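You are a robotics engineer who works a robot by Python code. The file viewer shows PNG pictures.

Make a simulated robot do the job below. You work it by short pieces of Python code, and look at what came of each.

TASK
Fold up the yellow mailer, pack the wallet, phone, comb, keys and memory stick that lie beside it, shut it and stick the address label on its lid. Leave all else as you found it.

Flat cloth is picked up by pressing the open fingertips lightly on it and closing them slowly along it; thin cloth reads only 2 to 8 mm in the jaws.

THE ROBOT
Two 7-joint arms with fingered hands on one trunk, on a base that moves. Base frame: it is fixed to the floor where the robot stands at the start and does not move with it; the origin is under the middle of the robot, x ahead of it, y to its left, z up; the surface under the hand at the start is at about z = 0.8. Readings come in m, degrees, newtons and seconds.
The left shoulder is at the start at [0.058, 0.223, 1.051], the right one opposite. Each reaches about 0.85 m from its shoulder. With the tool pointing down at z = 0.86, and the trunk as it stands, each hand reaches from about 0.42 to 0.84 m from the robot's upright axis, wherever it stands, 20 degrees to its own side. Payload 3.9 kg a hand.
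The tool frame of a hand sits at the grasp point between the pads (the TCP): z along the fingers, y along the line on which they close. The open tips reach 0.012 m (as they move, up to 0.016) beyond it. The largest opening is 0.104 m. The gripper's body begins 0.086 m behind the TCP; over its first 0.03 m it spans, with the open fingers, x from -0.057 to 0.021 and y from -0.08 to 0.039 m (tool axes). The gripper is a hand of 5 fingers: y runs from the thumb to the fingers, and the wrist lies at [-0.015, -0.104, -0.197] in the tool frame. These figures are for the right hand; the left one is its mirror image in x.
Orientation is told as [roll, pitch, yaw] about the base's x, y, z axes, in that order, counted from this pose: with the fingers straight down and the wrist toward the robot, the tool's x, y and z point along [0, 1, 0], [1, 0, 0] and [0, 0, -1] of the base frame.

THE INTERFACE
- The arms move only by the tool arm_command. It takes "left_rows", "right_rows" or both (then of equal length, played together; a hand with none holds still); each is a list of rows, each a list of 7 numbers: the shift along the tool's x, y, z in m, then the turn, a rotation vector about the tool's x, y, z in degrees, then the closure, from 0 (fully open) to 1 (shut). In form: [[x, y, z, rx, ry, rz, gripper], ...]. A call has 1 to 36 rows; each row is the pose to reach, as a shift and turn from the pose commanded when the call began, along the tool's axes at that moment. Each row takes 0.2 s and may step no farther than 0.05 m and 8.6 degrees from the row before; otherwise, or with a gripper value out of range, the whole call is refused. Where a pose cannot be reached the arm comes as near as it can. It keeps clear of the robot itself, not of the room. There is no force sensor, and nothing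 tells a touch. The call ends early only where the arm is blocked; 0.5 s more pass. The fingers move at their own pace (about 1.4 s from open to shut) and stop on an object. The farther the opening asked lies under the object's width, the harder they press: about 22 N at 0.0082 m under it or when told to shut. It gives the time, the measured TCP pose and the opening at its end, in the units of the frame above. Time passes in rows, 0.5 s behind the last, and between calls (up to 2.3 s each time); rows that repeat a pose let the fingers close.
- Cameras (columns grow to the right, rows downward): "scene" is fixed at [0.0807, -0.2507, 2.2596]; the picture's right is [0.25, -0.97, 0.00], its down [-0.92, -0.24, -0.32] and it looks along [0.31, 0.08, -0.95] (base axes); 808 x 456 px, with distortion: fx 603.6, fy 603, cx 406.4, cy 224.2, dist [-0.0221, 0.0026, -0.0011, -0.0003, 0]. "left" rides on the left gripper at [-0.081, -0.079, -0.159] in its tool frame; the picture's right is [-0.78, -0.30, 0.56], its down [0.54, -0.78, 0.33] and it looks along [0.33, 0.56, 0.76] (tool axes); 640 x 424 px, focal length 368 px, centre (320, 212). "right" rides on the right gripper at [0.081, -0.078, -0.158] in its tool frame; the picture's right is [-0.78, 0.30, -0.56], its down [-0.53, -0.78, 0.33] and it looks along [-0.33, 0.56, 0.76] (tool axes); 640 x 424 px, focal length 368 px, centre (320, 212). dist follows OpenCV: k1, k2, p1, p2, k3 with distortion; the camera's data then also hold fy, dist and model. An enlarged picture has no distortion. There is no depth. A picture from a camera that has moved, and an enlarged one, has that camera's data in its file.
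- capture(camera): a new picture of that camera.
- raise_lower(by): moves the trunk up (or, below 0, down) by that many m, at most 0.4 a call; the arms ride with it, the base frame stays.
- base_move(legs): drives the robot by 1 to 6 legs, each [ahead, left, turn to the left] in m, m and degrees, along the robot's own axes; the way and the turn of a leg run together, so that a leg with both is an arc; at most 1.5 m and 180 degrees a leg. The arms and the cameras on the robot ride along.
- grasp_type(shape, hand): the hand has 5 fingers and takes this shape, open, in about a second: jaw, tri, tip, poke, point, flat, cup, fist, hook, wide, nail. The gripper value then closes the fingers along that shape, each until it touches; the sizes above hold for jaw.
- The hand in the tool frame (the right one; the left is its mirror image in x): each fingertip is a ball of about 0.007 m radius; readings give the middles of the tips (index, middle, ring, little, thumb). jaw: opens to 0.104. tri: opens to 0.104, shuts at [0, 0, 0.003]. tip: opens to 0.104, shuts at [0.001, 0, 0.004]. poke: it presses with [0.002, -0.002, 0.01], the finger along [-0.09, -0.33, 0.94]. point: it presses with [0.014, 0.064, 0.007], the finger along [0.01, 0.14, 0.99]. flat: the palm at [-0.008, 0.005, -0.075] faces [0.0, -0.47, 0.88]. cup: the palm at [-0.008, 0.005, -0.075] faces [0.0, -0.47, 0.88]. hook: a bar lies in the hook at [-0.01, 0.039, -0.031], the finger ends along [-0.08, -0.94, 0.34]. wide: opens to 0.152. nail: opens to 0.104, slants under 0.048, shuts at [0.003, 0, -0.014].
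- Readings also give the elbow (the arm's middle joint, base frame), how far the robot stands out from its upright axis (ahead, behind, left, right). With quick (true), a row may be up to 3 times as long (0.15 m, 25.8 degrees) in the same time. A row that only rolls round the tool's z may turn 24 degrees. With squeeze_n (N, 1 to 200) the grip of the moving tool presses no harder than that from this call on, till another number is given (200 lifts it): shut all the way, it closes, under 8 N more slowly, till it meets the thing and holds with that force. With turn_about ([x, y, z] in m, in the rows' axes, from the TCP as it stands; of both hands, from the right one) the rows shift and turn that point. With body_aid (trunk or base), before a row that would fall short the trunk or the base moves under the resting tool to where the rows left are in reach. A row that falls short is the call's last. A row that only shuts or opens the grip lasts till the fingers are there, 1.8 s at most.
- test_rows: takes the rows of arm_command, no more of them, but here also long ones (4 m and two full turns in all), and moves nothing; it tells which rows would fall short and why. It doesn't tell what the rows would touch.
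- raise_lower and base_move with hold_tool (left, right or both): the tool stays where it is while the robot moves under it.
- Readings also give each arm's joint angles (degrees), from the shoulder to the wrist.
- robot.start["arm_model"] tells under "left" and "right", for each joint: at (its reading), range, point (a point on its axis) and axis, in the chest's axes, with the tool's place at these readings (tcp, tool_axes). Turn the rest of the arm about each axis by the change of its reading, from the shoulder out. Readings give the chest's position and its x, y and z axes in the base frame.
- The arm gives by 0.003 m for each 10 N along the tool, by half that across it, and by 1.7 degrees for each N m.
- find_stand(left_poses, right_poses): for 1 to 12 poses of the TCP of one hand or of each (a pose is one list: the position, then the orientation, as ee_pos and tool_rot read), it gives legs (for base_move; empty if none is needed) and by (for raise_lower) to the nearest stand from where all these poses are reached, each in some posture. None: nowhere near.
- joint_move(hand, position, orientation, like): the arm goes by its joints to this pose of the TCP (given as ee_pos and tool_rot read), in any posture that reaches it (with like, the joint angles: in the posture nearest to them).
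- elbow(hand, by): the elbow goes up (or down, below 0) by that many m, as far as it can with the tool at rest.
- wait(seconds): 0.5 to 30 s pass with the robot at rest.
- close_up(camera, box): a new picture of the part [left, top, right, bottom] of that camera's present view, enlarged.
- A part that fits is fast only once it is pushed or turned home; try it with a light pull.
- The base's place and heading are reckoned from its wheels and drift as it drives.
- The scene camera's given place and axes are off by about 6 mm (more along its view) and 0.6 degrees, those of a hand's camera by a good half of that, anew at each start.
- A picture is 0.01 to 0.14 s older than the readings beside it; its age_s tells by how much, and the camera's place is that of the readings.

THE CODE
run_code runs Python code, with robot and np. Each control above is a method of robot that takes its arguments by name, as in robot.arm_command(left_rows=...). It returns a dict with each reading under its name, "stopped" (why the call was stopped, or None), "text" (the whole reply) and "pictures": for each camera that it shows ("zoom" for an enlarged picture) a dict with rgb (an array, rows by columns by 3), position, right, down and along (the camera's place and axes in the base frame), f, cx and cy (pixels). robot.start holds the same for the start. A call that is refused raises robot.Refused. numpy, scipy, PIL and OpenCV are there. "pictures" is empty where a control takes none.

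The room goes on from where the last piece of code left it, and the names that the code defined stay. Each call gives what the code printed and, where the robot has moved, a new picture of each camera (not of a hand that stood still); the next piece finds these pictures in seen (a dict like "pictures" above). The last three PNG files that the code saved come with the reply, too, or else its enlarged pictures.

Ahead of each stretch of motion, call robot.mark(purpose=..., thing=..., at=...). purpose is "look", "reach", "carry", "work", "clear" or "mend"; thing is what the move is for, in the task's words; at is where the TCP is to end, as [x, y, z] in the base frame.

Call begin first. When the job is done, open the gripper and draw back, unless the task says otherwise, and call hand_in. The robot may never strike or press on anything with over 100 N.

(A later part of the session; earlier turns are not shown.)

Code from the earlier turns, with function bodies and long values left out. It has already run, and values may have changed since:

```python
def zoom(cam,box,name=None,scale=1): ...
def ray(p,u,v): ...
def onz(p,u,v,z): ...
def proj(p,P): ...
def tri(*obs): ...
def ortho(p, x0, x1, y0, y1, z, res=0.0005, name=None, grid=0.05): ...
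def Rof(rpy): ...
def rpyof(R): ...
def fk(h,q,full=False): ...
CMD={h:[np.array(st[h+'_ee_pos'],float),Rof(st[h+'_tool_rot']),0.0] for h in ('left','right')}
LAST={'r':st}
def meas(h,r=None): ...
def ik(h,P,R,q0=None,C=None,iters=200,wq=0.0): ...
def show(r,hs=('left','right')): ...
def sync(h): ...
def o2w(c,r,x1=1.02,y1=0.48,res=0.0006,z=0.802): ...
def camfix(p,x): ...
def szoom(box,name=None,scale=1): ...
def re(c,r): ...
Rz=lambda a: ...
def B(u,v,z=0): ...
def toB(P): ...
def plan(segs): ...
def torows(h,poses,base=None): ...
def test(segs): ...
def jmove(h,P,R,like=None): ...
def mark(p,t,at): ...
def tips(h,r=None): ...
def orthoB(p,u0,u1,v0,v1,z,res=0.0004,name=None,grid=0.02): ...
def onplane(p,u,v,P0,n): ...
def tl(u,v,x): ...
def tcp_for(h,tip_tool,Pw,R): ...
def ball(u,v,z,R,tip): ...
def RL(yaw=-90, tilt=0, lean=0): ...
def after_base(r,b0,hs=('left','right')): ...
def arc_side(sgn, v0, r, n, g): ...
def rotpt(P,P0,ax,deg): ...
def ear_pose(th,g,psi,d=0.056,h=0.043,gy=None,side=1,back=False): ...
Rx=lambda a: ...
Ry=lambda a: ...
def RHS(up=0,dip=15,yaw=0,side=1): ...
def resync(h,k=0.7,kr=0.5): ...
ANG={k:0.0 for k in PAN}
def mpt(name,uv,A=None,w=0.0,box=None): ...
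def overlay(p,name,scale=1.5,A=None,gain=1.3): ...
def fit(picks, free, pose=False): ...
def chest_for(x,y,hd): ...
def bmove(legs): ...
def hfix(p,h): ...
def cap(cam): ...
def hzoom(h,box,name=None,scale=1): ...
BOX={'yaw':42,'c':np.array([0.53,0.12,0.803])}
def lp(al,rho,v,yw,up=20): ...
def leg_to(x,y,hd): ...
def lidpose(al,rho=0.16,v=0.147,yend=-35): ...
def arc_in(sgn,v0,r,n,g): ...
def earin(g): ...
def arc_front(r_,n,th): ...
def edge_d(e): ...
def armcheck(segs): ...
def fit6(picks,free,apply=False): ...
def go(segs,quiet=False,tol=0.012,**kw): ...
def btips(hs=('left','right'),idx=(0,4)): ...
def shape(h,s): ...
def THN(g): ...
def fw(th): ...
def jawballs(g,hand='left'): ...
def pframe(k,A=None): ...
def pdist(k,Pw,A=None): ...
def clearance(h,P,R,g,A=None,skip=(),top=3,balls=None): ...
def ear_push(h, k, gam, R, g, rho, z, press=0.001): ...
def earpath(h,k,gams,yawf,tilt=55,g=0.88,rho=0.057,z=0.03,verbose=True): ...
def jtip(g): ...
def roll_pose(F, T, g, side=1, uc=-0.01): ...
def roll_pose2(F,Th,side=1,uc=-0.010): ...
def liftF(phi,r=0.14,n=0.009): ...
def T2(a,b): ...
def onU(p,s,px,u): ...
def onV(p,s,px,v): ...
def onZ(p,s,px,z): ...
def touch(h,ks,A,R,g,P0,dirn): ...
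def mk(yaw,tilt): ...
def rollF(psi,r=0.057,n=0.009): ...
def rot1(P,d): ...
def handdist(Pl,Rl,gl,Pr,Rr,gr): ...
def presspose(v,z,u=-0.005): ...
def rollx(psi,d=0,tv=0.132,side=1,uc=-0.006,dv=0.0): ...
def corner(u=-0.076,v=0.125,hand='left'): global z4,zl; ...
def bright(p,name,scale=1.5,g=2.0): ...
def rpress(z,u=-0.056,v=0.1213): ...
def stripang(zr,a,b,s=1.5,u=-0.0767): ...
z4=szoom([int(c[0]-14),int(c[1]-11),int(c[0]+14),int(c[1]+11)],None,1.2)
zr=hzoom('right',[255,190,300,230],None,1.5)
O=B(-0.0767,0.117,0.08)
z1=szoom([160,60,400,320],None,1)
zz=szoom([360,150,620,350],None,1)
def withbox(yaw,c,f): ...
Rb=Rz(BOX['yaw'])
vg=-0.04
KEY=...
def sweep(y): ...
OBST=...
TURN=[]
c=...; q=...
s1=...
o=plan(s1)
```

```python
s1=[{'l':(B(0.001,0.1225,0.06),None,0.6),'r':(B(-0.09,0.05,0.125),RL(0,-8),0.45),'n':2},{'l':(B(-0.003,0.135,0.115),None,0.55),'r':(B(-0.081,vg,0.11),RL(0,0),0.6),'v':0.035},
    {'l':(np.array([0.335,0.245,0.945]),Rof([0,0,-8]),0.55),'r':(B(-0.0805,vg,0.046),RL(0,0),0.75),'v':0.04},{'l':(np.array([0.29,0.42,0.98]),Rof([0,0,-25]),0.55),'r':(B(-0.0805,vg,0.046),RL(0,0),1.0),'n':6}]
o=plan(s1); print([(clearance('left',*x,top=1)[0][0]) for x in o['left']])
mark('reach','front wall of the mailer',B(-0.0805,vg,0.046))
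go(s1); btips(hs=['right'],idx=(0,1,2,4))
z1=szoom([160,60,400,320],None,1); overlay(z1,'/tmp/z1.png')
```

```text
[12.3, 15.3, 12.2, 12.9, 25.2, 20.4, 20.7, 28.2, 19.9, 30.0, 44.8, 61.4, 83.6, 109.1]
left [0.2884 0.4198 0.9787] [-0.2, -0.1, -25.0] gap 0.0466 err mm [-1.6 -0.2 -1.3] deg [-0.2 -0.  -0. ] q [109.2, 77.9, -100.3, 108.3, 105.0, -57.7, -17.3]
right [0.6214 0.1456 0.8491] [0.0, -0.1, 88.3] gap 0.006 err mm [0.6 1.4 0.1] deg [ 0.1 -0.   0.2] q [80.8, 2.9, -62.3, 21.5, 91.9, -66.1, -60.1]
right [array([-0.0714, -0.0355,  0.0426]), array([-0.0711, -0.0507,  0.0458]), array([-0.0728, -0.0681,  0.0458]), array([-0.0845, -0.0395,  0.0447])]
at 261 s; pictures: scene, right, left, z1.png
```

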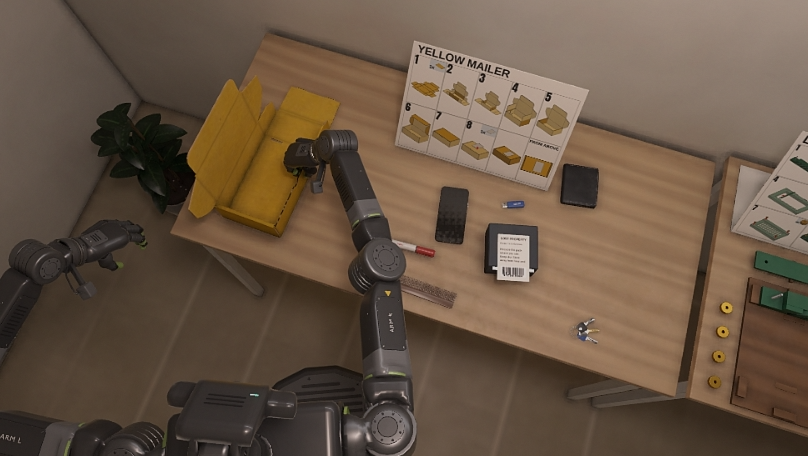

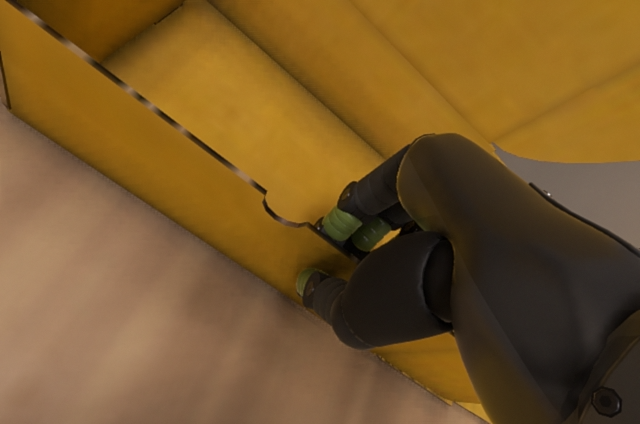

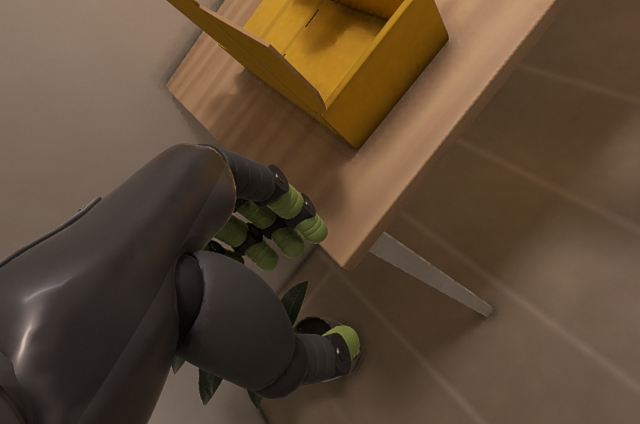

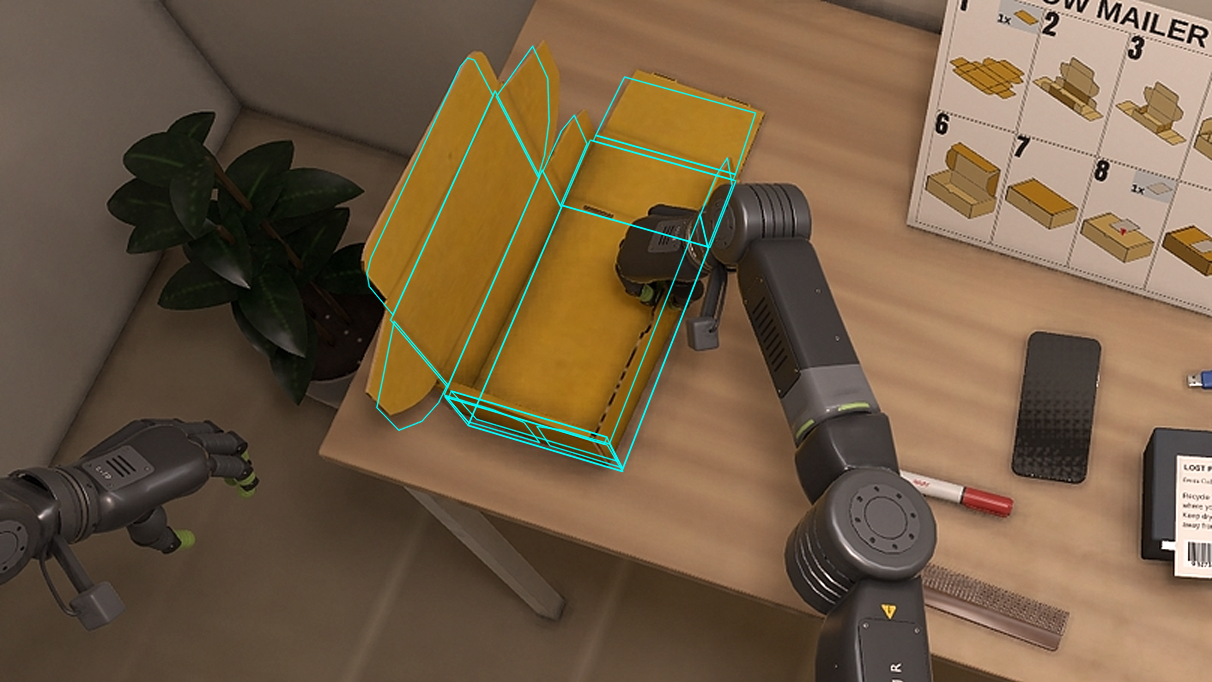

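```python
s=1.5
picks=[(z1,s,'inR',(0.0737,-0.288),(636,70)),(z1,s,'inR',(-0.0737,-0.288),(767,109)),(z1,s,'base',(-0.0805,0.127),(608,465)),(z1,s,'base',(0.0425,-0.12),(599,211))]
fit(picks,[],pose=True)
Pg,Rg=CMD['right'][0],CMD['right'][1]; rel=toB(Pg); Rrel=Rz(BOX['yaw']).T@Rg
KEY=np.array([(BOX['yaw'],BOX['c'][0],BOX['c'][1]),(60,0.57,0.245),(30,0.557,0.254),(0,0.55,0.258),(-15,0.543,0.252),(-28,0.537,0.222),(-41,0.531,0.172)])
TURN=[]
for y in np.linspace(BOX['yaw'],-41,17)[1:]:
    yy,c=sweep(y); TURN.append((np.r_[c,0.803]+Rz(yy)@rel+[0,0,0.003],Rz(yy)@Rrel,1.0))
TURN.append((TURN[-1][0]-[0,0,0.003],TURN[-1][1],1.0))
segs=[{'r':x} for x in TURN]; test(segs)
mark('carry','the mailer, turned so its right flap overhangs',TURN[-1][0])
go(segs[:9]+segs[9:])
BOX.update(yaw=-41.,c=np.array([0.531,0.172,0.803]))
z1=szoom([180,80,460,330],None,1); overlay(z1,'/tmp/z1.png')
```

```text
{} {'yaw': np.float64(84.68013293382135), 'c': array([0.5915, 0.2316, 0.803 ])} res mm [ 1.1 -1.1 -1.9  2.8  1.1 -1.1 -0.4 -0.4]
17 rows: every row is in reach
right fingertips at the last pose, as now bent (base frame): [[0.452, 0.197, 0.848], [0.443, 0.184, 0.849], [0.431, 0.172, 0.851], [0.423, 0.16, 0.863], [0.44, 0.202, 0.85]]
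right [0.443  0.1997 0.8494] [0.0, -0.1, -37.6] gap 0.0056 err mm [0.1 0.5 0.4] deg [-0.1 -0.1 -0. ] q [82.2, -10.6, -90.2, 61.2, 49.4, -109.2, 125.4]
at 265 s; pictures: scene, right, z1.png
```

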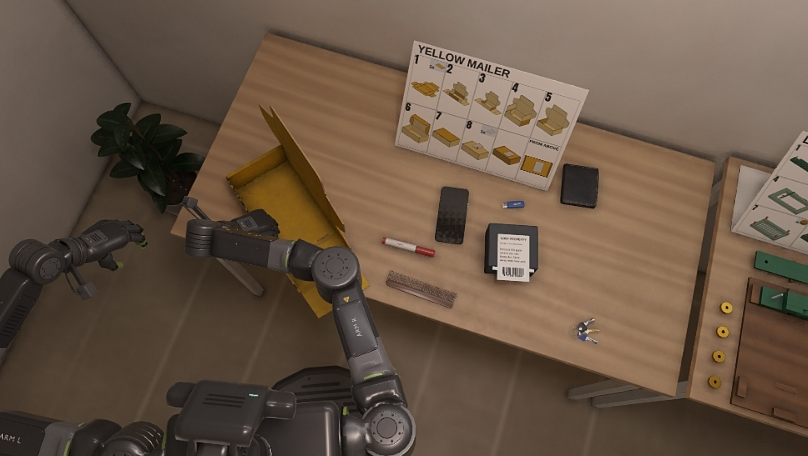

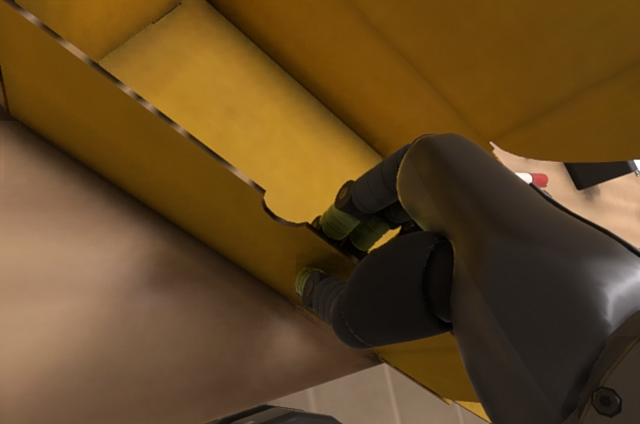

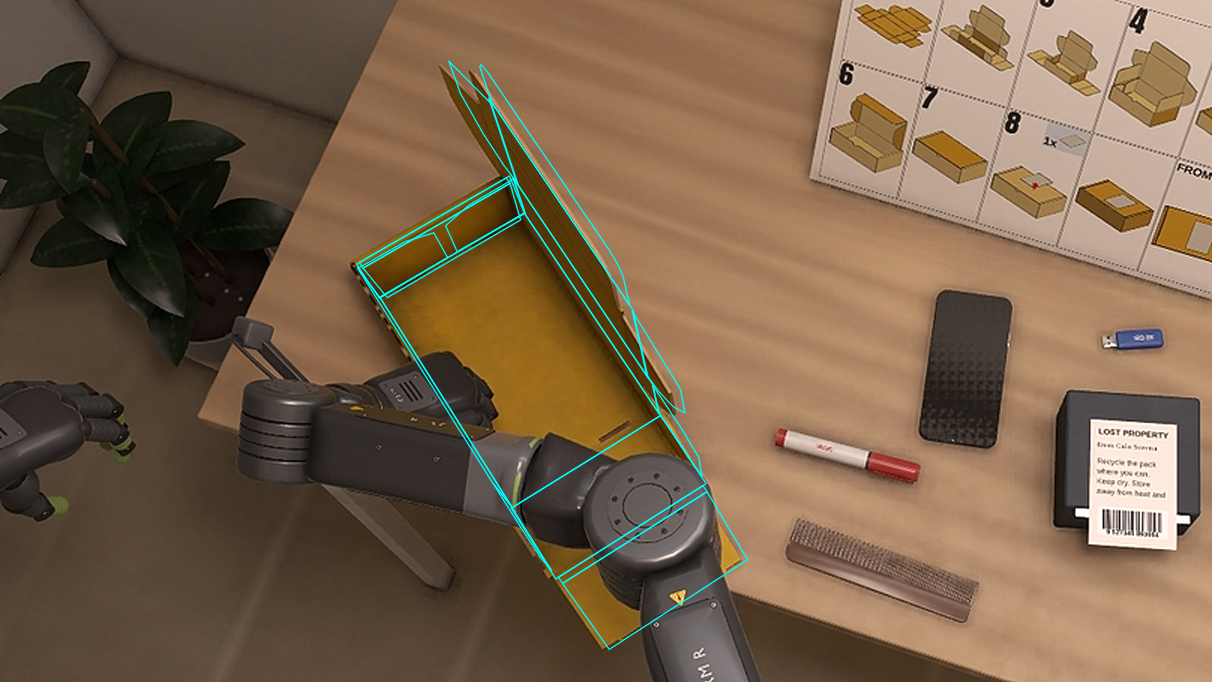

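```python
BOX.update(yaw=-41.2,c=np.array([0.5295,0.1745,0.803])); Rb=Rz(BOX['yaw']); eu=Rb[:,0]; ev=Rb[:,1]
ANG.update(outR=0,stR=0,inR=0,eFR=0,eBR=0,flR=0,lid=2,front=88.5,back=88.5)
gams=[0,15,30,45,60,75,90,105,118,128]
FRp=earpath('right','eFR',gams,lambda g:np.interp(g,[0,60,130],[66,80,106]),tilt=50,z=0.028,verbose=False)
BRp=earpath('right','eBR',gams,lambda g:np.interp(g,[0,60,130],[104,92,66]),tilt=50,z=0.028,verbose=False)
LIFTR=[roll_pose(liftF(phi,r=np.interp(phi,[0,90],[0.146,0.141])),np.interp(phi,[0,60,90],[62,64,68]),0.0,side=-1,uc=np.interp(phi,[30,90],[-0.04,-0.025])) for phi in [-2,10,22,34,46,58,70,80,90]]
def edge(P): return P[...,0]-(0.395-0.0575*(0.442-P[...,1]))
for x in LIFTR:
    Pb,rb_,nm=jawballs(0,'right'); W=x[0]+Pb@x[1].T
    d=np.hypot(np.maximum(0,-edge(W)),np.maximum(0,np.maximum(W[:,2]-0.802,0.765-W[:,2])))-rb_; i=d.argmin()
    print(toB(x[0]).round(3),'table',round(d[i]*1000),nm[i],'cam-axis',np.linalg.norm(W[-1,:2]-[-0.027,-0.036]).round(3),W[-1,2].round(2))
q=None
for P,R,g in FRp[::3]+BRp[::3]+LIFTR[::2]:
    q,e,p=ik('right',P,R,[50,30,-70,100,0,-60,-60] if q is None else q); print(q.round(),round(e,4),p[3].round(2),p[5].round(2))
sx=[{'r':(B(-0.08,-0.04,0.11),None,0.6)},{'r':(B(-0.135,-0.14,0.10),RL(45,25),0.88)},{'r':FRp[0]},{'r':FRp[-1]},{'r':BRp[0]},{'r':BRp[-1]},{'r':(B(-0.03,-0.342,0.02),RL(90,62),0.4)},{'r':(B(-0.04,-0.342,-0.072),RL(90,62),0.0)},{'r':LIFTR[0]},{'r':LIFTR[4]},{'r':LIFTR[-1]}]
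test(sx)
```

```text
[-0.04  -0.302 -0.065] table 20 t3 cam-axis 0.163 0.74
[-0.04  -0.301 -0.034] table 27 t2 cam-axis 0.163 0.77
[-0.04  -0.294 -0.005] table 47 t2 cam-axis 0.165 0.8
[-0.039 -0.28   0.022] table 61 t4 cam-axis 0.17 0.83
[-0.036 -0.262  0.046] table 46 t4 cam-axis 0.18 0.85
[-0.033 -0.238  0.065] table 31 t4 cam-axis 0.194 0.87
[-0.03  -0.211  0.078] table 21 t4 cam-axis 0.212 0.88
[-0.027 -0.186  0.085] table 22 t4 cam-axis 0.229 0.88
[-0.025 -0.16   0.088] table 24 t4 cam-axis 0.249 0.88
[-17.  -7. -41. 115. -82. -32.  61.] 0.0 [-0.04 -0.22  0.83] [0.13 0.03 0.88]
[-10.   9. -36. 121. -53. -28.  49.] 0.0 [ 0.03 -0.29  0.82] [ 0.19 -0.04  0.88]
[  6.  29. -38. 117. -28. -19.  51.] 0.0 [ 0.15 -0.36  0.85] [ 0.28 -0.09  0.88]
[ 24.  37. -50. 106. -14.  -6.  54.] 0.0 [ 0.24 -0.37  0.89] [ 0.36 -0.09  0.88]
[ 11.  54. -33. 106. -10.  12.  57.] 0.0 [ 0.2  -0.46  0.94] [ 0.39 -0.23  0.88]
[  3.  43. -29. 115. -14.  -4.  50.] 0.0002 [ 0.16 -0.43  0.89] [ 0.33 -0.18  0.88]
[  1.  22. -28. 117. -26. -21.  43.] 0.0 [ 0.11 -0.34  0.83] [ 0.29 -0.1   0.88]
[  1.  -2. -24. 109. -46. -26.  41.] 0.0001 [ 0.07 -0.21  0.81] [ 0.28 -0.01  0.88]
[-33.   3.  -1. 106. -43.  40.  41.] 0.0 [-0.09 -0.31  0.87] [ 0.16 -0.2   0.74]
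[-35.   6.  -4. 118. -45.  31.  48.] 0.0 [-0.09 -0.33  0.87] [ 0.17 -0.2   0.8 ]
[-30.  12. -10. 126. -49.  18.  55.] 0.0 [-0.06 -0.35  0.86] [ 0.19 -0.18  0.84]
[-18.  17. -17. 125. -51.   6.  61.] 0.0 [ 0.01 -0.35  0.84] [ 0.23 -0.14  0.87]
[ -8.  13. -20. 118. -51.   6.  61.] 0.0 [ 0.05 -0.31  0.82] [ 0.27 -0.11  0.87]
44 rows: right hand would fall short: row 10, 11 (row 10: joint 2, 3, 6 at its end (1 is at the shoulder); short by 0.011 m and 5.0 degrees; another posture of the arm reaches the last pose; with body_aid the robot looks for a place from which the rows are in reach)
right fingertips at the last pose, as now bent (base frame): [[0.404, 0.078, 0.899], [0.417, 0.066, 0.899], [0.428, 0.053, 0.899], [0.432, 0.035, 0.904], [0.404, 0.069, 0.888]]
at 265 s; pictures: scene
```

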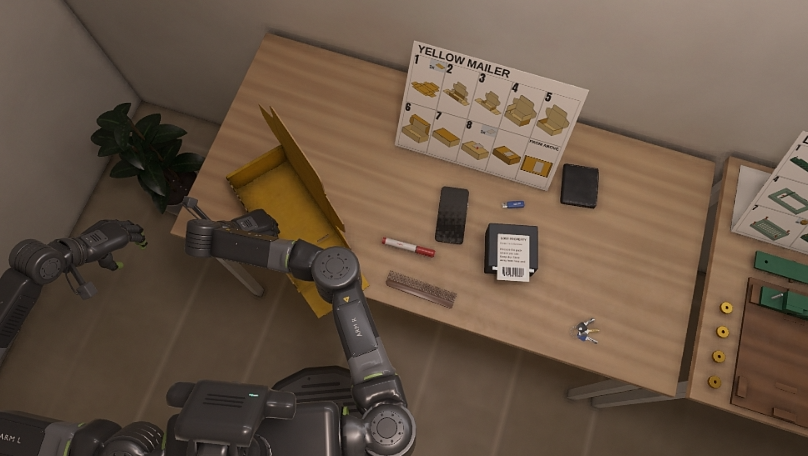

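```python
FRp=earpath('right','eFR',gams,lambda g:np.interp(g,[0,60,130],[80,88,108]),tilt=50,z=0.028,verbose=True)
Rh=RL(8,0); Ph=B(-0.008,0.008,0.0015)
Pg=CMD['right'][0]
sA=[{'r':(Pg,None,0.65),'n':3},{'r':(Pg+[0,0,0.062],None,0.6),'v':0.035},
    {'r':(B(-0.125,-0.13,0.105),RL(42,15),0.88),'l':(B(-0.19,0.10,0.15),RL(12,0),0.55),'v':0.045},
    {'r':(B(-0.15,-0.165,0.06),RL(70,40),0.88),'l':(B(-0.05,0.02,0.125),Rh,0.6),'v':0.045},
    {'r':(FRp[0][0]-eu*0.008,FRp[0][1],0.88),'l':(B(-0.008,0.008,0.095),Rh,0.66),'v':0.045},
    {'l':(B(-0.008,0.008,0.018),Rh,0.66),'v':0.035},{'l':(Ph,Rh,0.66),'n':3}]
o=plan(sA)
for h in o: print(h,[(clearance(h,*x,top=1)[0][0]) for i,x in enumerate(o[h])])
print([handdist(*a,*b)[0] for a,b in zip(o['left'],o['right'])])
test(sA+[{'r':x} for x in FRp]); armcheck(sA+[{'r':x} for x in FRp])
```

```text
eFR 0 [-0.131 -0.174  0.028] d3 0.06 0.065 [(35.9, 'outR', 't2'), (42.2, 'front', 't2')]
eFR 15 [-0.115 -0.176  0.028] d3 0.06 0.065 [(28.8, 'outR', 't4'), (34.8, 'stR', 'd4')]
eFR 30 [-0.1   -0.175  0.028] t3 0.06 0.047 [(15.0, 'outR', 't4'), (20.2, 'stR', 'd4')]
eFR 45 [-0.083 -0.171  0.028] t3 0.064 0.047 [(5.6, 'outR', 't4'), (9.3, 'stR', 'd4')]
eFR 60 [-0.066 -0.165  0.028] t2 0.053 0.037 [(5.2, 'outR', 't4'), (9.9, 'stR', 'd4')]
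eFR 75 [-0.051 -0.157  0.028] t2 0.061 0.037 [(5.2, 'outR', 't4'), (10.7, 'inR', 'p4')]
eFR 90 [-0.036 -0.144  0.028] t1 0.054 0.034 [(5.2, 'outR', 't4'), (11.2, 'stR', 'p4')]
eFR 105 [-0.026 -0.129  0.028] t0 0.045 0.034 [(5.2, 'outR', 't4'), (8.4, 'base', 't4')]
eFR 118 [-0.023 -0.116  0.028] t0 0.051 0.034 [(5.2, 'base', 't4'), (5.6, 'outR', 't4')]
eFR 128 [-0.024 -0.106  0.028] t0 0.053 0.034 [(5.2, 'base', 't4'), (7.2, 'outR', 'd4')]
left [239.6, 239.6, 239.6, 239.6, 239.6, 209.5, 179.7, 150.3, 121.6, 94.3, 71.6, 53.4, 43.8, 45.1, 34.0, 28.6, 40.1, 29.6, 19.0, 5.2, -0.3, -5.8, -8.8]
right [3.1, 9.1, 15.2, 17.3, 29.0, 21.7, 18.3, 18.0, 21.5, 27.4, 22.7, 20.5, 19.2, 17.7, 19.7, 13.2, 7.0, 7.0, 7.0, 7.0, 7.0, 7.0, 7.0]
[np.float64(100.5), np.float64(100.5), np.float64(100.5), np.float64(103.8), np.float64(107.0), np.float64(69.5), np.float64(60.8), np.float64(65.2), np.float64(80.4), np.float64(128.3), np.float64(154.8), np.float64(154.3), np.float64(154.3), np.float64(160.5), np.float64(169.7), np.float64(175.1), np.float64(179.9), np.float64(159.9), np.float64(139.8), np.float64(121.4), np.float64(117.8), np.float64(114.2), np.float64(110.8)]
33 rows: every row is in reach
left fingertips at the last pose, as now bent (base frame): [[0.55, 0.165, 0.799], [0.56, 0.179, 0.799], [0.569, 0.194, 0.803], [0.579, 0.204, 0.815], [0.502, 0.204, 0.8]]
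right fingertips at the last pose, as now bent (base frame): [[0.438, 0.119, 0.837], [0.454, 0.111, 0.838], [0.468, 0.103, 0.838], [0.478, 0.089, 0.846], [0.44, 0.108, 0.829]]
left clearance 0.2 (22, array([0.449, 0.256, 1.002])) ik err 0.0 elbow range 67.0 108.0
right clearance 0.076 (32, array([ 0.367, -0.095,  0.878])) ik err 0.003 elbow range 61.0 124.0
at 265 s; pictures: scene
```

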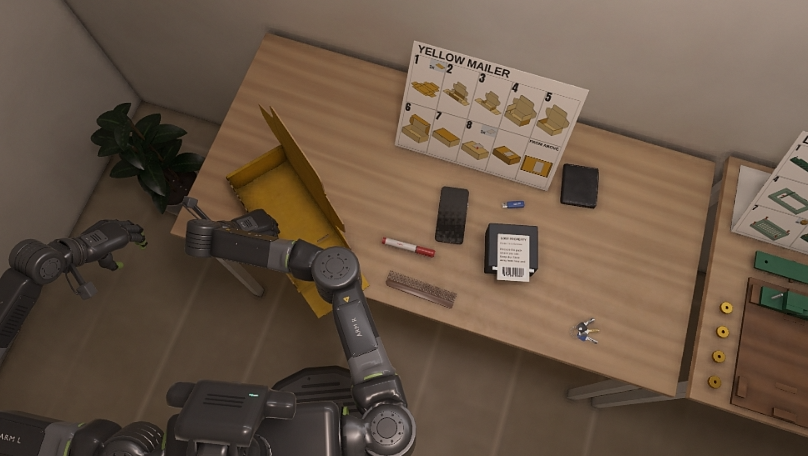

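```python
Rh=Rb@Rx(-5)@Rb.T@RL(8,0)
sA[3]['l']=(B(-0.05,0.02,0.125),Rh,0.6); sA[4]['l']=(B(-0.008,0.008,0.095),Rh,0.66); sA[5]['l']=(B(-0.008,0.008,0.018),Rh,0.66); sA[6]['l']=(Ph,Rh,0.66)
sA[4]['r']=(FRp[0][0]-eu*0.012,FRp[0][1],0.88)
resync('left',0.9)
mark('reach','front-right ear of the mailer',FRp[0][0])
go(sA,tol=0.016); btips(idx=(0,1,3,4))
pl=cap('left'); pr=cap('right'); z1=szoom([200,100,420,330],None,1)
overlay(pl,'/tmp/l.png');overlay(pr,'/tmp/r.png');overlay(z1,'/tmp/z1.png')
```

```text
left [0.5327 0.184  0.8141] [-4.8, -0.2, -33.3] gap 0.0334 err mm [ 3.9 -1.8  9.6] deg [-0.4 -0.8 -0.1] q [87.6, 18.5, -104.0, 62.8, 106.3, -37.4, -15.2]
right [0.3073 0.1373 0.8326] [0.3, -50.0, 38.7] gap 0.0117 err mm [-0.2 -0.5  1.6] deg [0.2 0.1 0.1] q [80.9, 2.1, -138.6, 120.6, -23.9, -111.4, 125.6]
left [array([0.0191, 0.0056, 0.0086]), array([0.0166, 0.0229, 0.0084]), array([0.0181, 0.0555, 0.02  ]), array([-0.0224,  0.0054,  0.0091])]
right [array([-0.1474, -0.1621,  0.0381]), array([-0.1291, -0.1654,  0.0369]), array([-0.1007, -0.1808,  0.0495]), array([-0.1435, -0.1812,  0.0166])]
at 272 s; pictures: scene, right, left, l.png, r.png, z1.png
```

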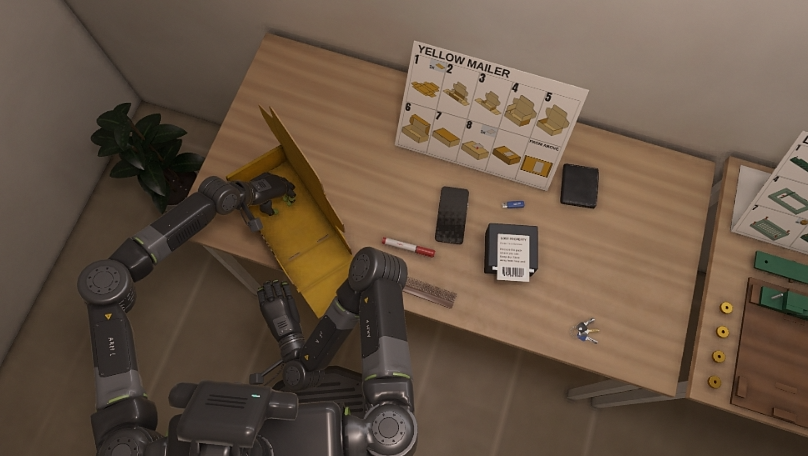

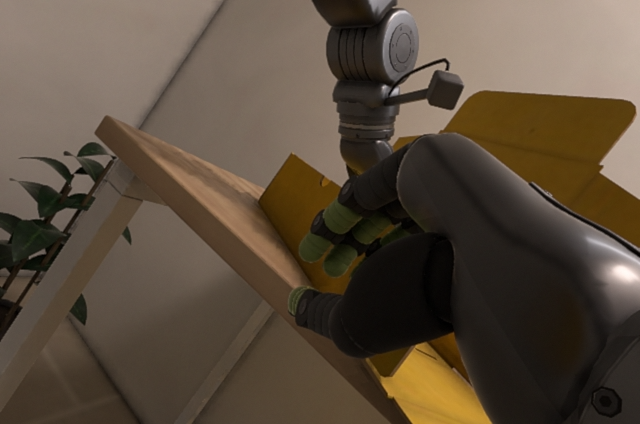

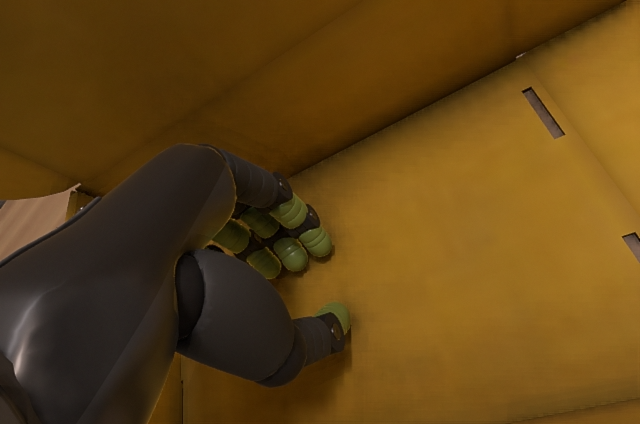

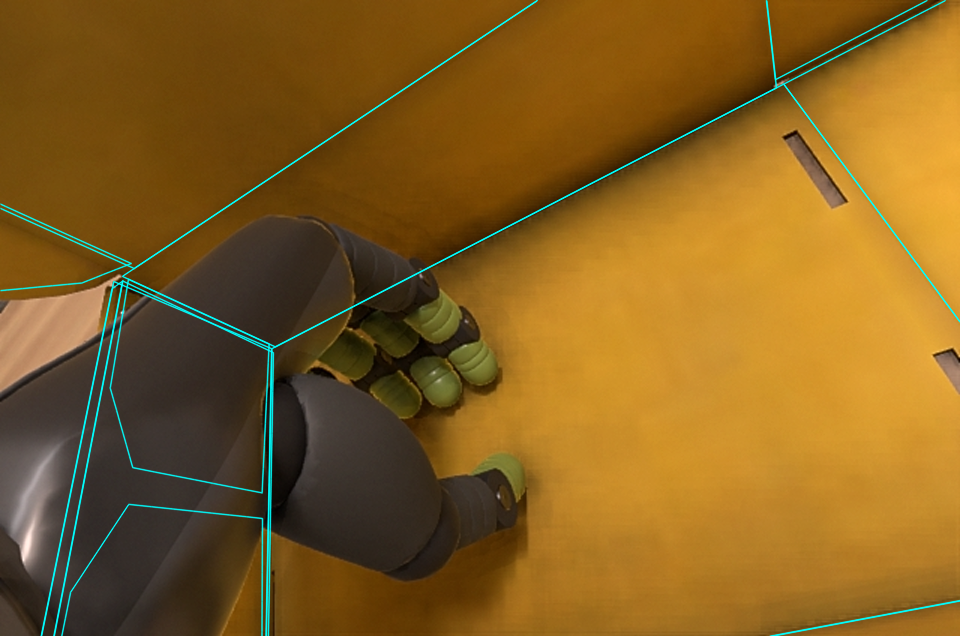

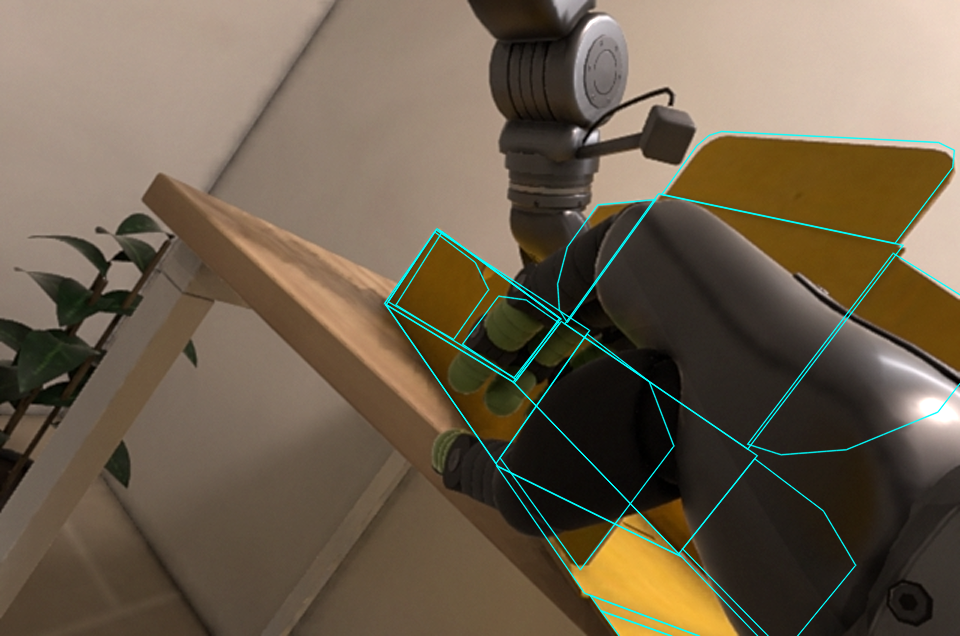

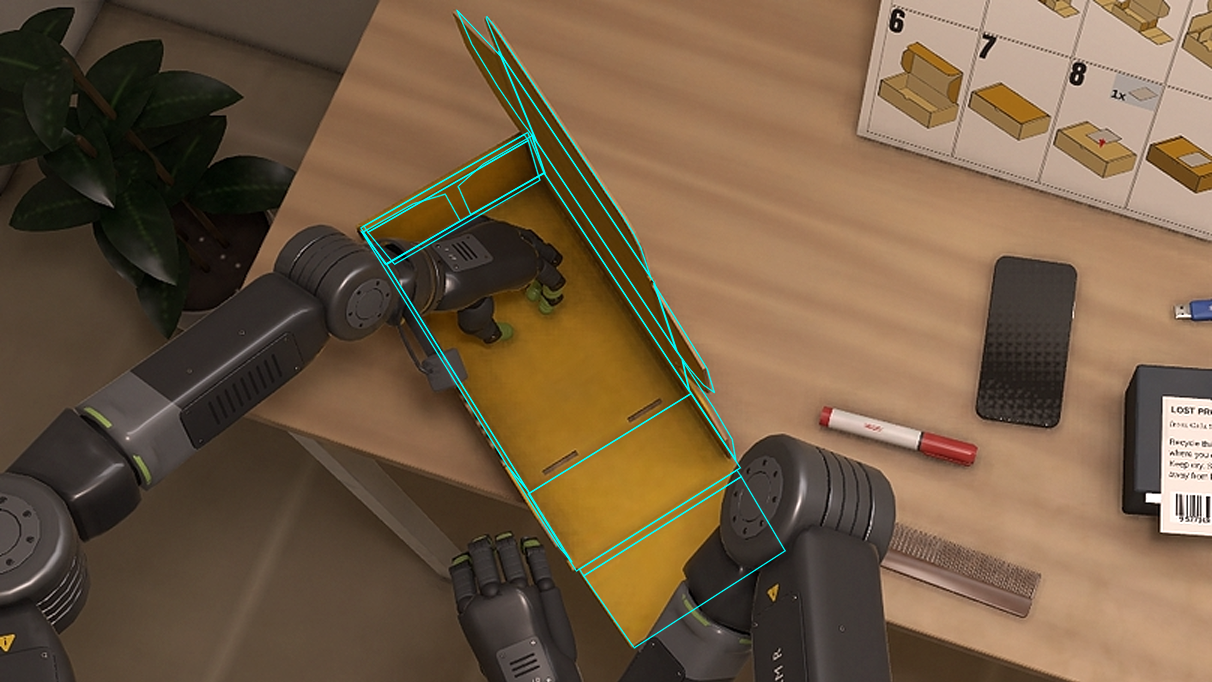

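```python
print(LAST['r']['right_elbow'])
def armlid(h,segs):
    o=plan(segs); q=None; best=(9,)
    for i,(P,R,g) in enumerate(o[h]):
        q,e,p=ik(h,P,R,q); L=np.vstack([np.linspace(p[1],p[3],6),np.linspace(p[3],p[5],6)])
        for k in ('lid','tuck','flL','flR','inR'):
            d=pdist(k,L)[0].min()
            if d<best[0]: best=(round(d,3),k,i,p[3].round(2))
    return best,q.round()
sB=[{'r':x} for x in FRp]+[{'r':FRp[-1],'n':2}]
sC=[{'r':(B(-0.024,-0.127,0.029),RL(104,50),0.88)},{'r':(B(-0.022,-0.152,0.03),RL(100,50),0.88)},{'r':(B(0.0,-0.195,0.031),RL(100,50),0.88)},{'r':(B(0.04,-0.232,0.033),RL(101,50),0.88),'v':0.05},
    {'r':(B(0.11,-0.232,0.034),RL(104,50),0.88)},{'r':(BRp[0][0]+eu*0.008-ev*0.003+[0,0,0.004],BRp[0][1],0.88),'v':0.045}]
sD=[{'r':x} for x in BRp]+[{'r':BRp[-1],'n':2}]
sE=[{'r':(B(0.02,-0.112,0.03),RL(74,51),0.88)},{'r':(B(0.022,-0.135,0.03),RL(82,53),0.88)},{'r':(B(0.024,-0.16,0.031),RL(89,55),0.88)},
    {'r':(B(-0.005,-0.255,0.044),RL(90,60),0.7),'v':0.05},{'r':(B(-0.04,-0.338,0.028),RL(90,62),0.45),'v':0.05},{'r':(B(-0.04,-0.342,-0.072),RL(90,62),0.0),'n':3},{'r':(LIFTR[0][0]-[0,0,0.009],RL(90,62),0.0),'n':2}]
test(sB+sC+sD); test(sB+sC+sD+sE+[{'r':x} for x in LIFTR]); print(armlid('right',sB+sC+sD+sE))
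```

```text
[0.3699, -0.1273, 1.0483]
33 rows: every row is in reach
right fingertips at the last pose, as now bent (base frame): [[0.481, 0.106, 0.84], [0.488, 0.091, 0.84], [0.493, 0.075, 0.844], [0.492, 0.058, 0.853], [0.466, 0.093, 0.82]]
55 rows: every row is in reach
right fingertips at the last pose, as now bent (base frame): [[0.407, 0.08, 0.903], [0.419, 0.068, 0.903], [0.429, 0.055, 0.906], [0.434, 0.038, 0.912], [0.404, 0.067, 0.878]]
((np.float64(0.075), 'inR', 32, array([ 0.38, -0.26,  1.02])), array([  51.,   39., -137.,  104.,  -85.,  -94.,  132.]))
at 272 s; pictures: scene
```

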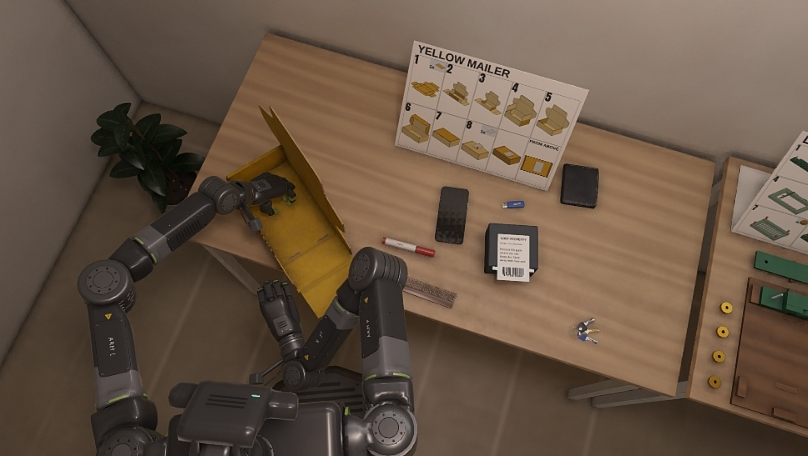

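```python
import inspect
def ps(s):
    for x in s:
        d={k:(np.round(toB(v[0]),4),np.round(rpyof(v[1]),1),v[2]) if k in 'lr' else v for k,v in x.items()}
        print(d)
for n in ['sB','sC','sD','sE']:
    print(n); ps(globals()[n])
print(ANG,BOX)
```

```text
sB
{'r': (array([-0.1308, -0.1738,  0.028 ]), array([  0. , -50. ,  38.8]), 0.88)}
{'r': (array([-0.1152, -0.1761,  0.028 ]), array([  0. , -50. ,  40.8]), 0.88)}
{'r': (array([-0.0995, -0.175 ,  0.028 ]), array([ -0. , -50. ,  42.8]), 0.88)}
{'r': (array([-0.0834, -0.1712,  0.028 ]), array([ -0. , -50. ,  44.8]), 0.88)}
{'r': (array([-0.0662, -0.1648,  0.028 ]), array([ -0. , -50. ,  46.8]), 0.88)}
{'r': (array([-0.0507, -0.157 ,  0.028 ]), array([  0. , -50. ,  51.1]), 0.88)}
{'r': (array([-0.0364, -0.1441,  0.028 ]), array([  0. , -50. ,  55.4]), 0.88)}
{'r': (array([-0.0265, -0.1294,  0.028 ]), array([  0. , -50. ,  59.7]), 0.88)}
{'r': (array([-0.0233, -0.1162,  0.028 ]), array([ -0. , -50. ,  63.4]), 0.88)}
{'r': (array([-0.0245, -0.106 ,  0.028 ]), array([  0. , -50. ,  66.2]), 0.88)}
{'r': (array([-0.0245, -0.106 ,  0.028 ]), array([  0. , -50. ,  66.2]), 0.88), 'n': 2}
sC
{'r': (array([-0.024, -0.127,  0.029]), array([ -0. , -50. ,  62.8]), 0.88)}
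{'r': (array([-0.022, -0.152,  0.03 ]), array([  0. , -50. ,  58.8]), 0.88)}
{'r': (array([ 0.   , -0.195,  0.031]), array([  0. , -50. ,  58.8]), 0.88)}
{'r': (array([ 0.04 , -0.232,  0.033]), array([  0. , -50. ,  59.8]), 0.88), 'v': 0.05}
{'r': (array([ 0.11 , -0.232,  0.034]), array([ -0. , -50. ,  62.8]), 0.88)}
{'r': (array([ 0.1066, -0.1921,  0.032 ]), array([ -0. , -50. ,  62.8]), 0.88), 'v': 0.045}
sD
{'r': (array([ 0.0986, -0.1891,  0.028 ]), array([ -0. , -50. ,  62.8]), 0.88)}
{'r': (array([ 0.0829, -0.1904,  0.028 ]), array([  0. , -50. ,  59.8]), 0.88)}
{'r': (array([ 0.0676, -0.1874,  0.028 ]), array([  0. , -50. ,  56.8]), 0.88)}
{'r': (array([ 0.0536, -0.1808,  0.028 ]), array([  0. , -50. ,  53.8]), 0.88)}
{'r': (array([ 0.0411, -0.171 ,  0.028 ]), array([  0. , -50. ,  50.8]), 0.88)}
{'r': (array([ 0.0301, -0.1587,  0.028 ]), array([  0. , -50. ,  45.2]), 0.88)}
{'r': (array([ 0.0208, -0.1436,  0.028 ]), array([  0. , -50. ,  39.7]), 0.88)}
{'r': (array([ 0.0134, -0.1253,  0.028 ]), array([ -0. , -50. ,  34.1]), 0.88)}
{'r': (array([ 0.0094, -0.1086,  0.028 ]), array([  0. , -50. ,  29.3]), 0.88)}
{'r': (array([ 0.0083, -0.0958,  0.028 ]), array([  0. , -50. ,  25.5]), 0.88)}
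{'r': (array([ 0.0083, -0.0958,  0.028 ]), array([  0. , -50. ,  25.5]), 0.88), 'n': 2}
sE
{'r': (array([ 0.02 , -0.112,  0.03 ]), array([  0. , -51. ,  32.8]), 0.88)}
{'r': (array([ 0.022, -0.135,  0.03 ]), array([  0. , -53. ,  40.8]), 0.88)}
{'r': (array([ 0.024, -0.16 ,  0.031]), array([ -0. , -55. ,  47.8]), 0.88)}
{'r': (array([-0.005, -0.255,  0.044]), array([ -0. , -60. ,  48.8]), 0.7), 'v': 0.05}
{'r': (array([-0.04 , -0.338,  0.028]), array([ -0. , -62. ,  48.8]), 0.45), 'v': 0.05}
{'r': (array([-0.04 , -0.342, -0.072]), array([ -0. , -62. ,  48.8]), 0.0), 'n': 3}
{'r': (array([-0.04  , -0.3024, -0.0735]), array([ -0. , -62. ,  48.8]), 0.0), 'n': 2}
{'base': 0.0, 'front': 88.5, 'back': 88.5, 'lid': 2, 'tuck': 0, 'eFL': 90, 'eBL': 90, 'flL': 5, 'outL': 90, 'stL': 88, 'inL': 92, 'eFR': 0, 'eBR': 0, 'flR': 0, 'outR': 0, 'stR': 0, 'inR': 0} {'yaw': -41.2, 'c': array([0.5295, 0.1745, 0.803 ])}
at 272 s; pictures: none, as the robot has not moved
```

```python
mark('work','yellow mailer: fold front right ear',sB[-1]['r'][0])
go(sB,tol=0.02)
p=cap('scene'); overlay(p,'/tmp/o.png',2)
z=szoom([330,90,560,330],'/tmp/z.png',1)
```

```text
right [0.4429 0.1094 0.8348] [-0.3, -49.9, 66.5] gap 0.0112 err mm [ 1.7 -1.5  3.8] deg [-0.2 -0.1  0. ] q [82.3, 39.2, -125.7, 105.8, -67.0, -44.8, 143.7]
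at 276 s; pictures: scene, right, o.png, z.png
```

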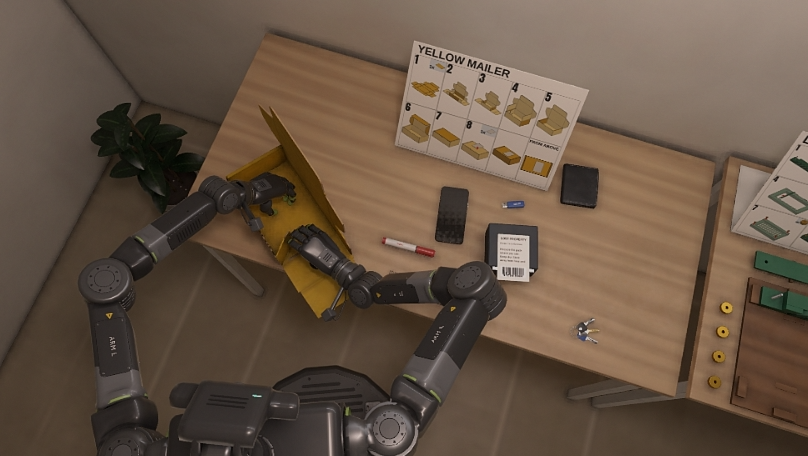

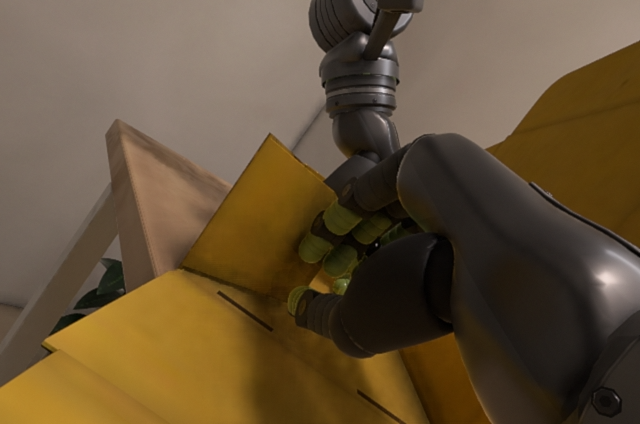

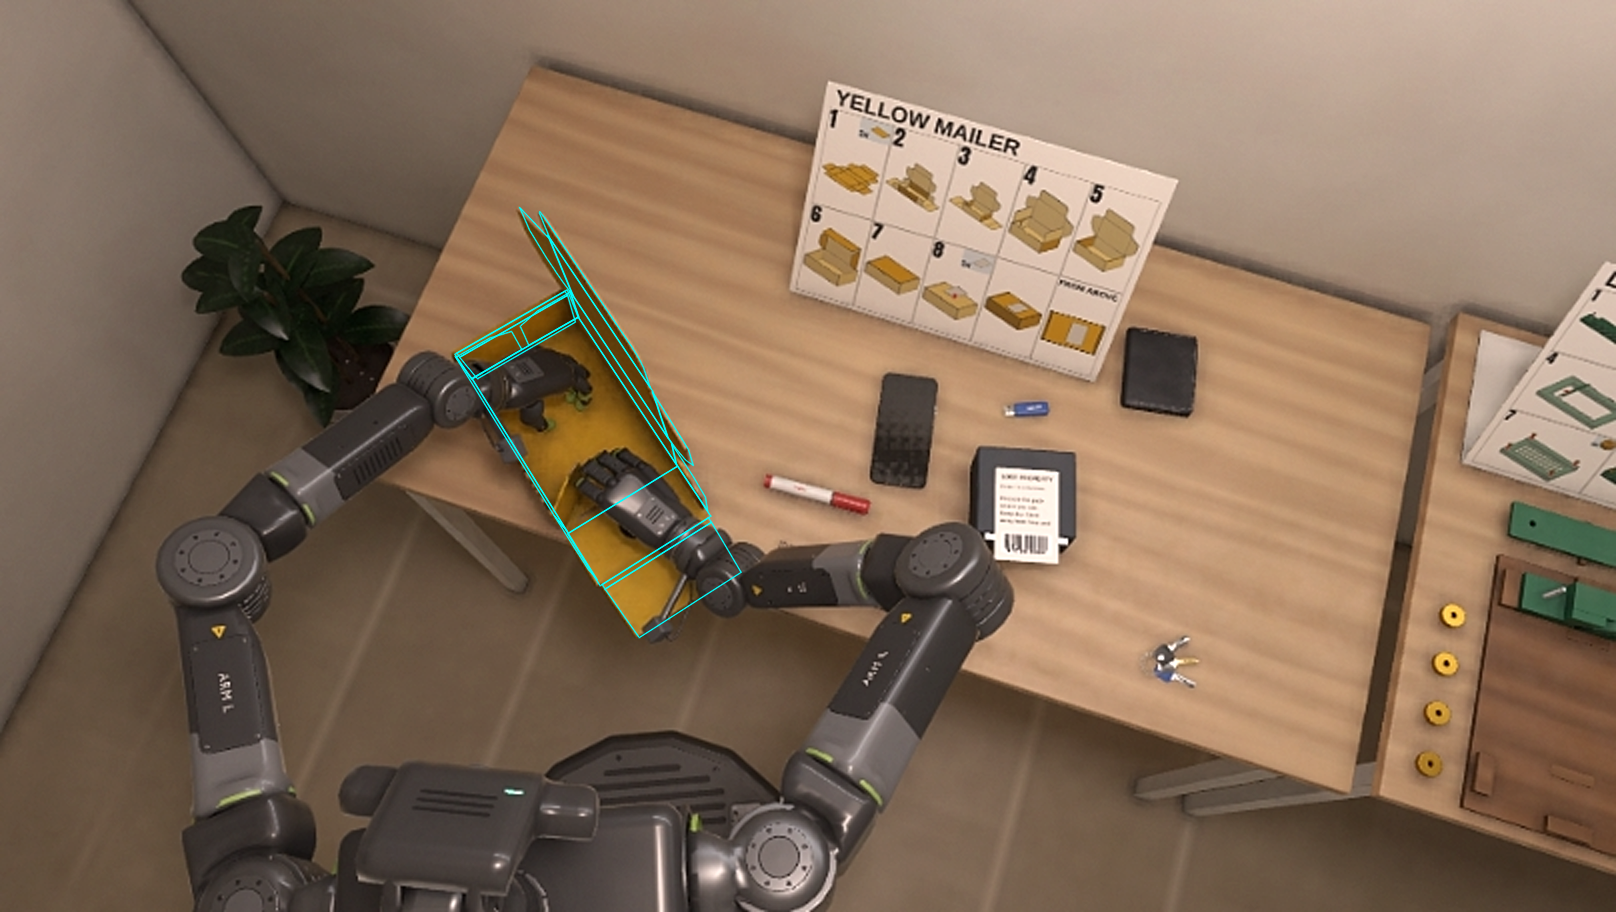

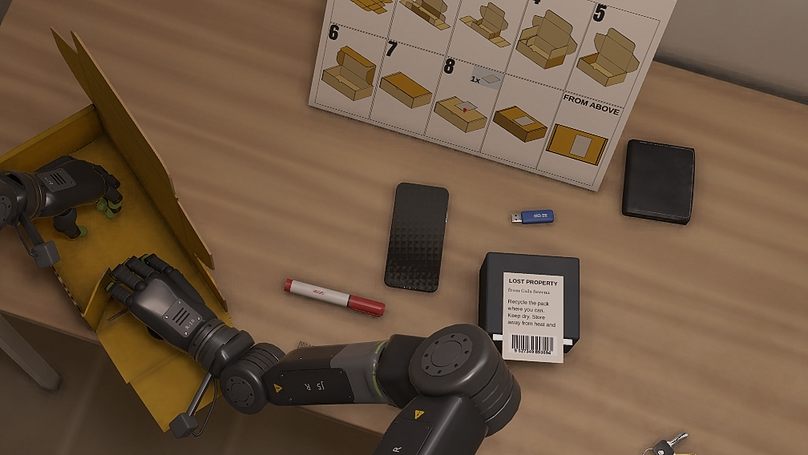

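```python
ANG['eFR']=128
pr=cap('right'); overlay(pr,'/tmp/r.png',2)
z=szoom([255,215,345,285],None,1); overlay(z,'/tmp/z.png',1.8)
pl=cap('left'); overlay(pl,'/tmp/l.png',2)
```

```text
at 276 s; pictures: r.png, z.png, l.png
```

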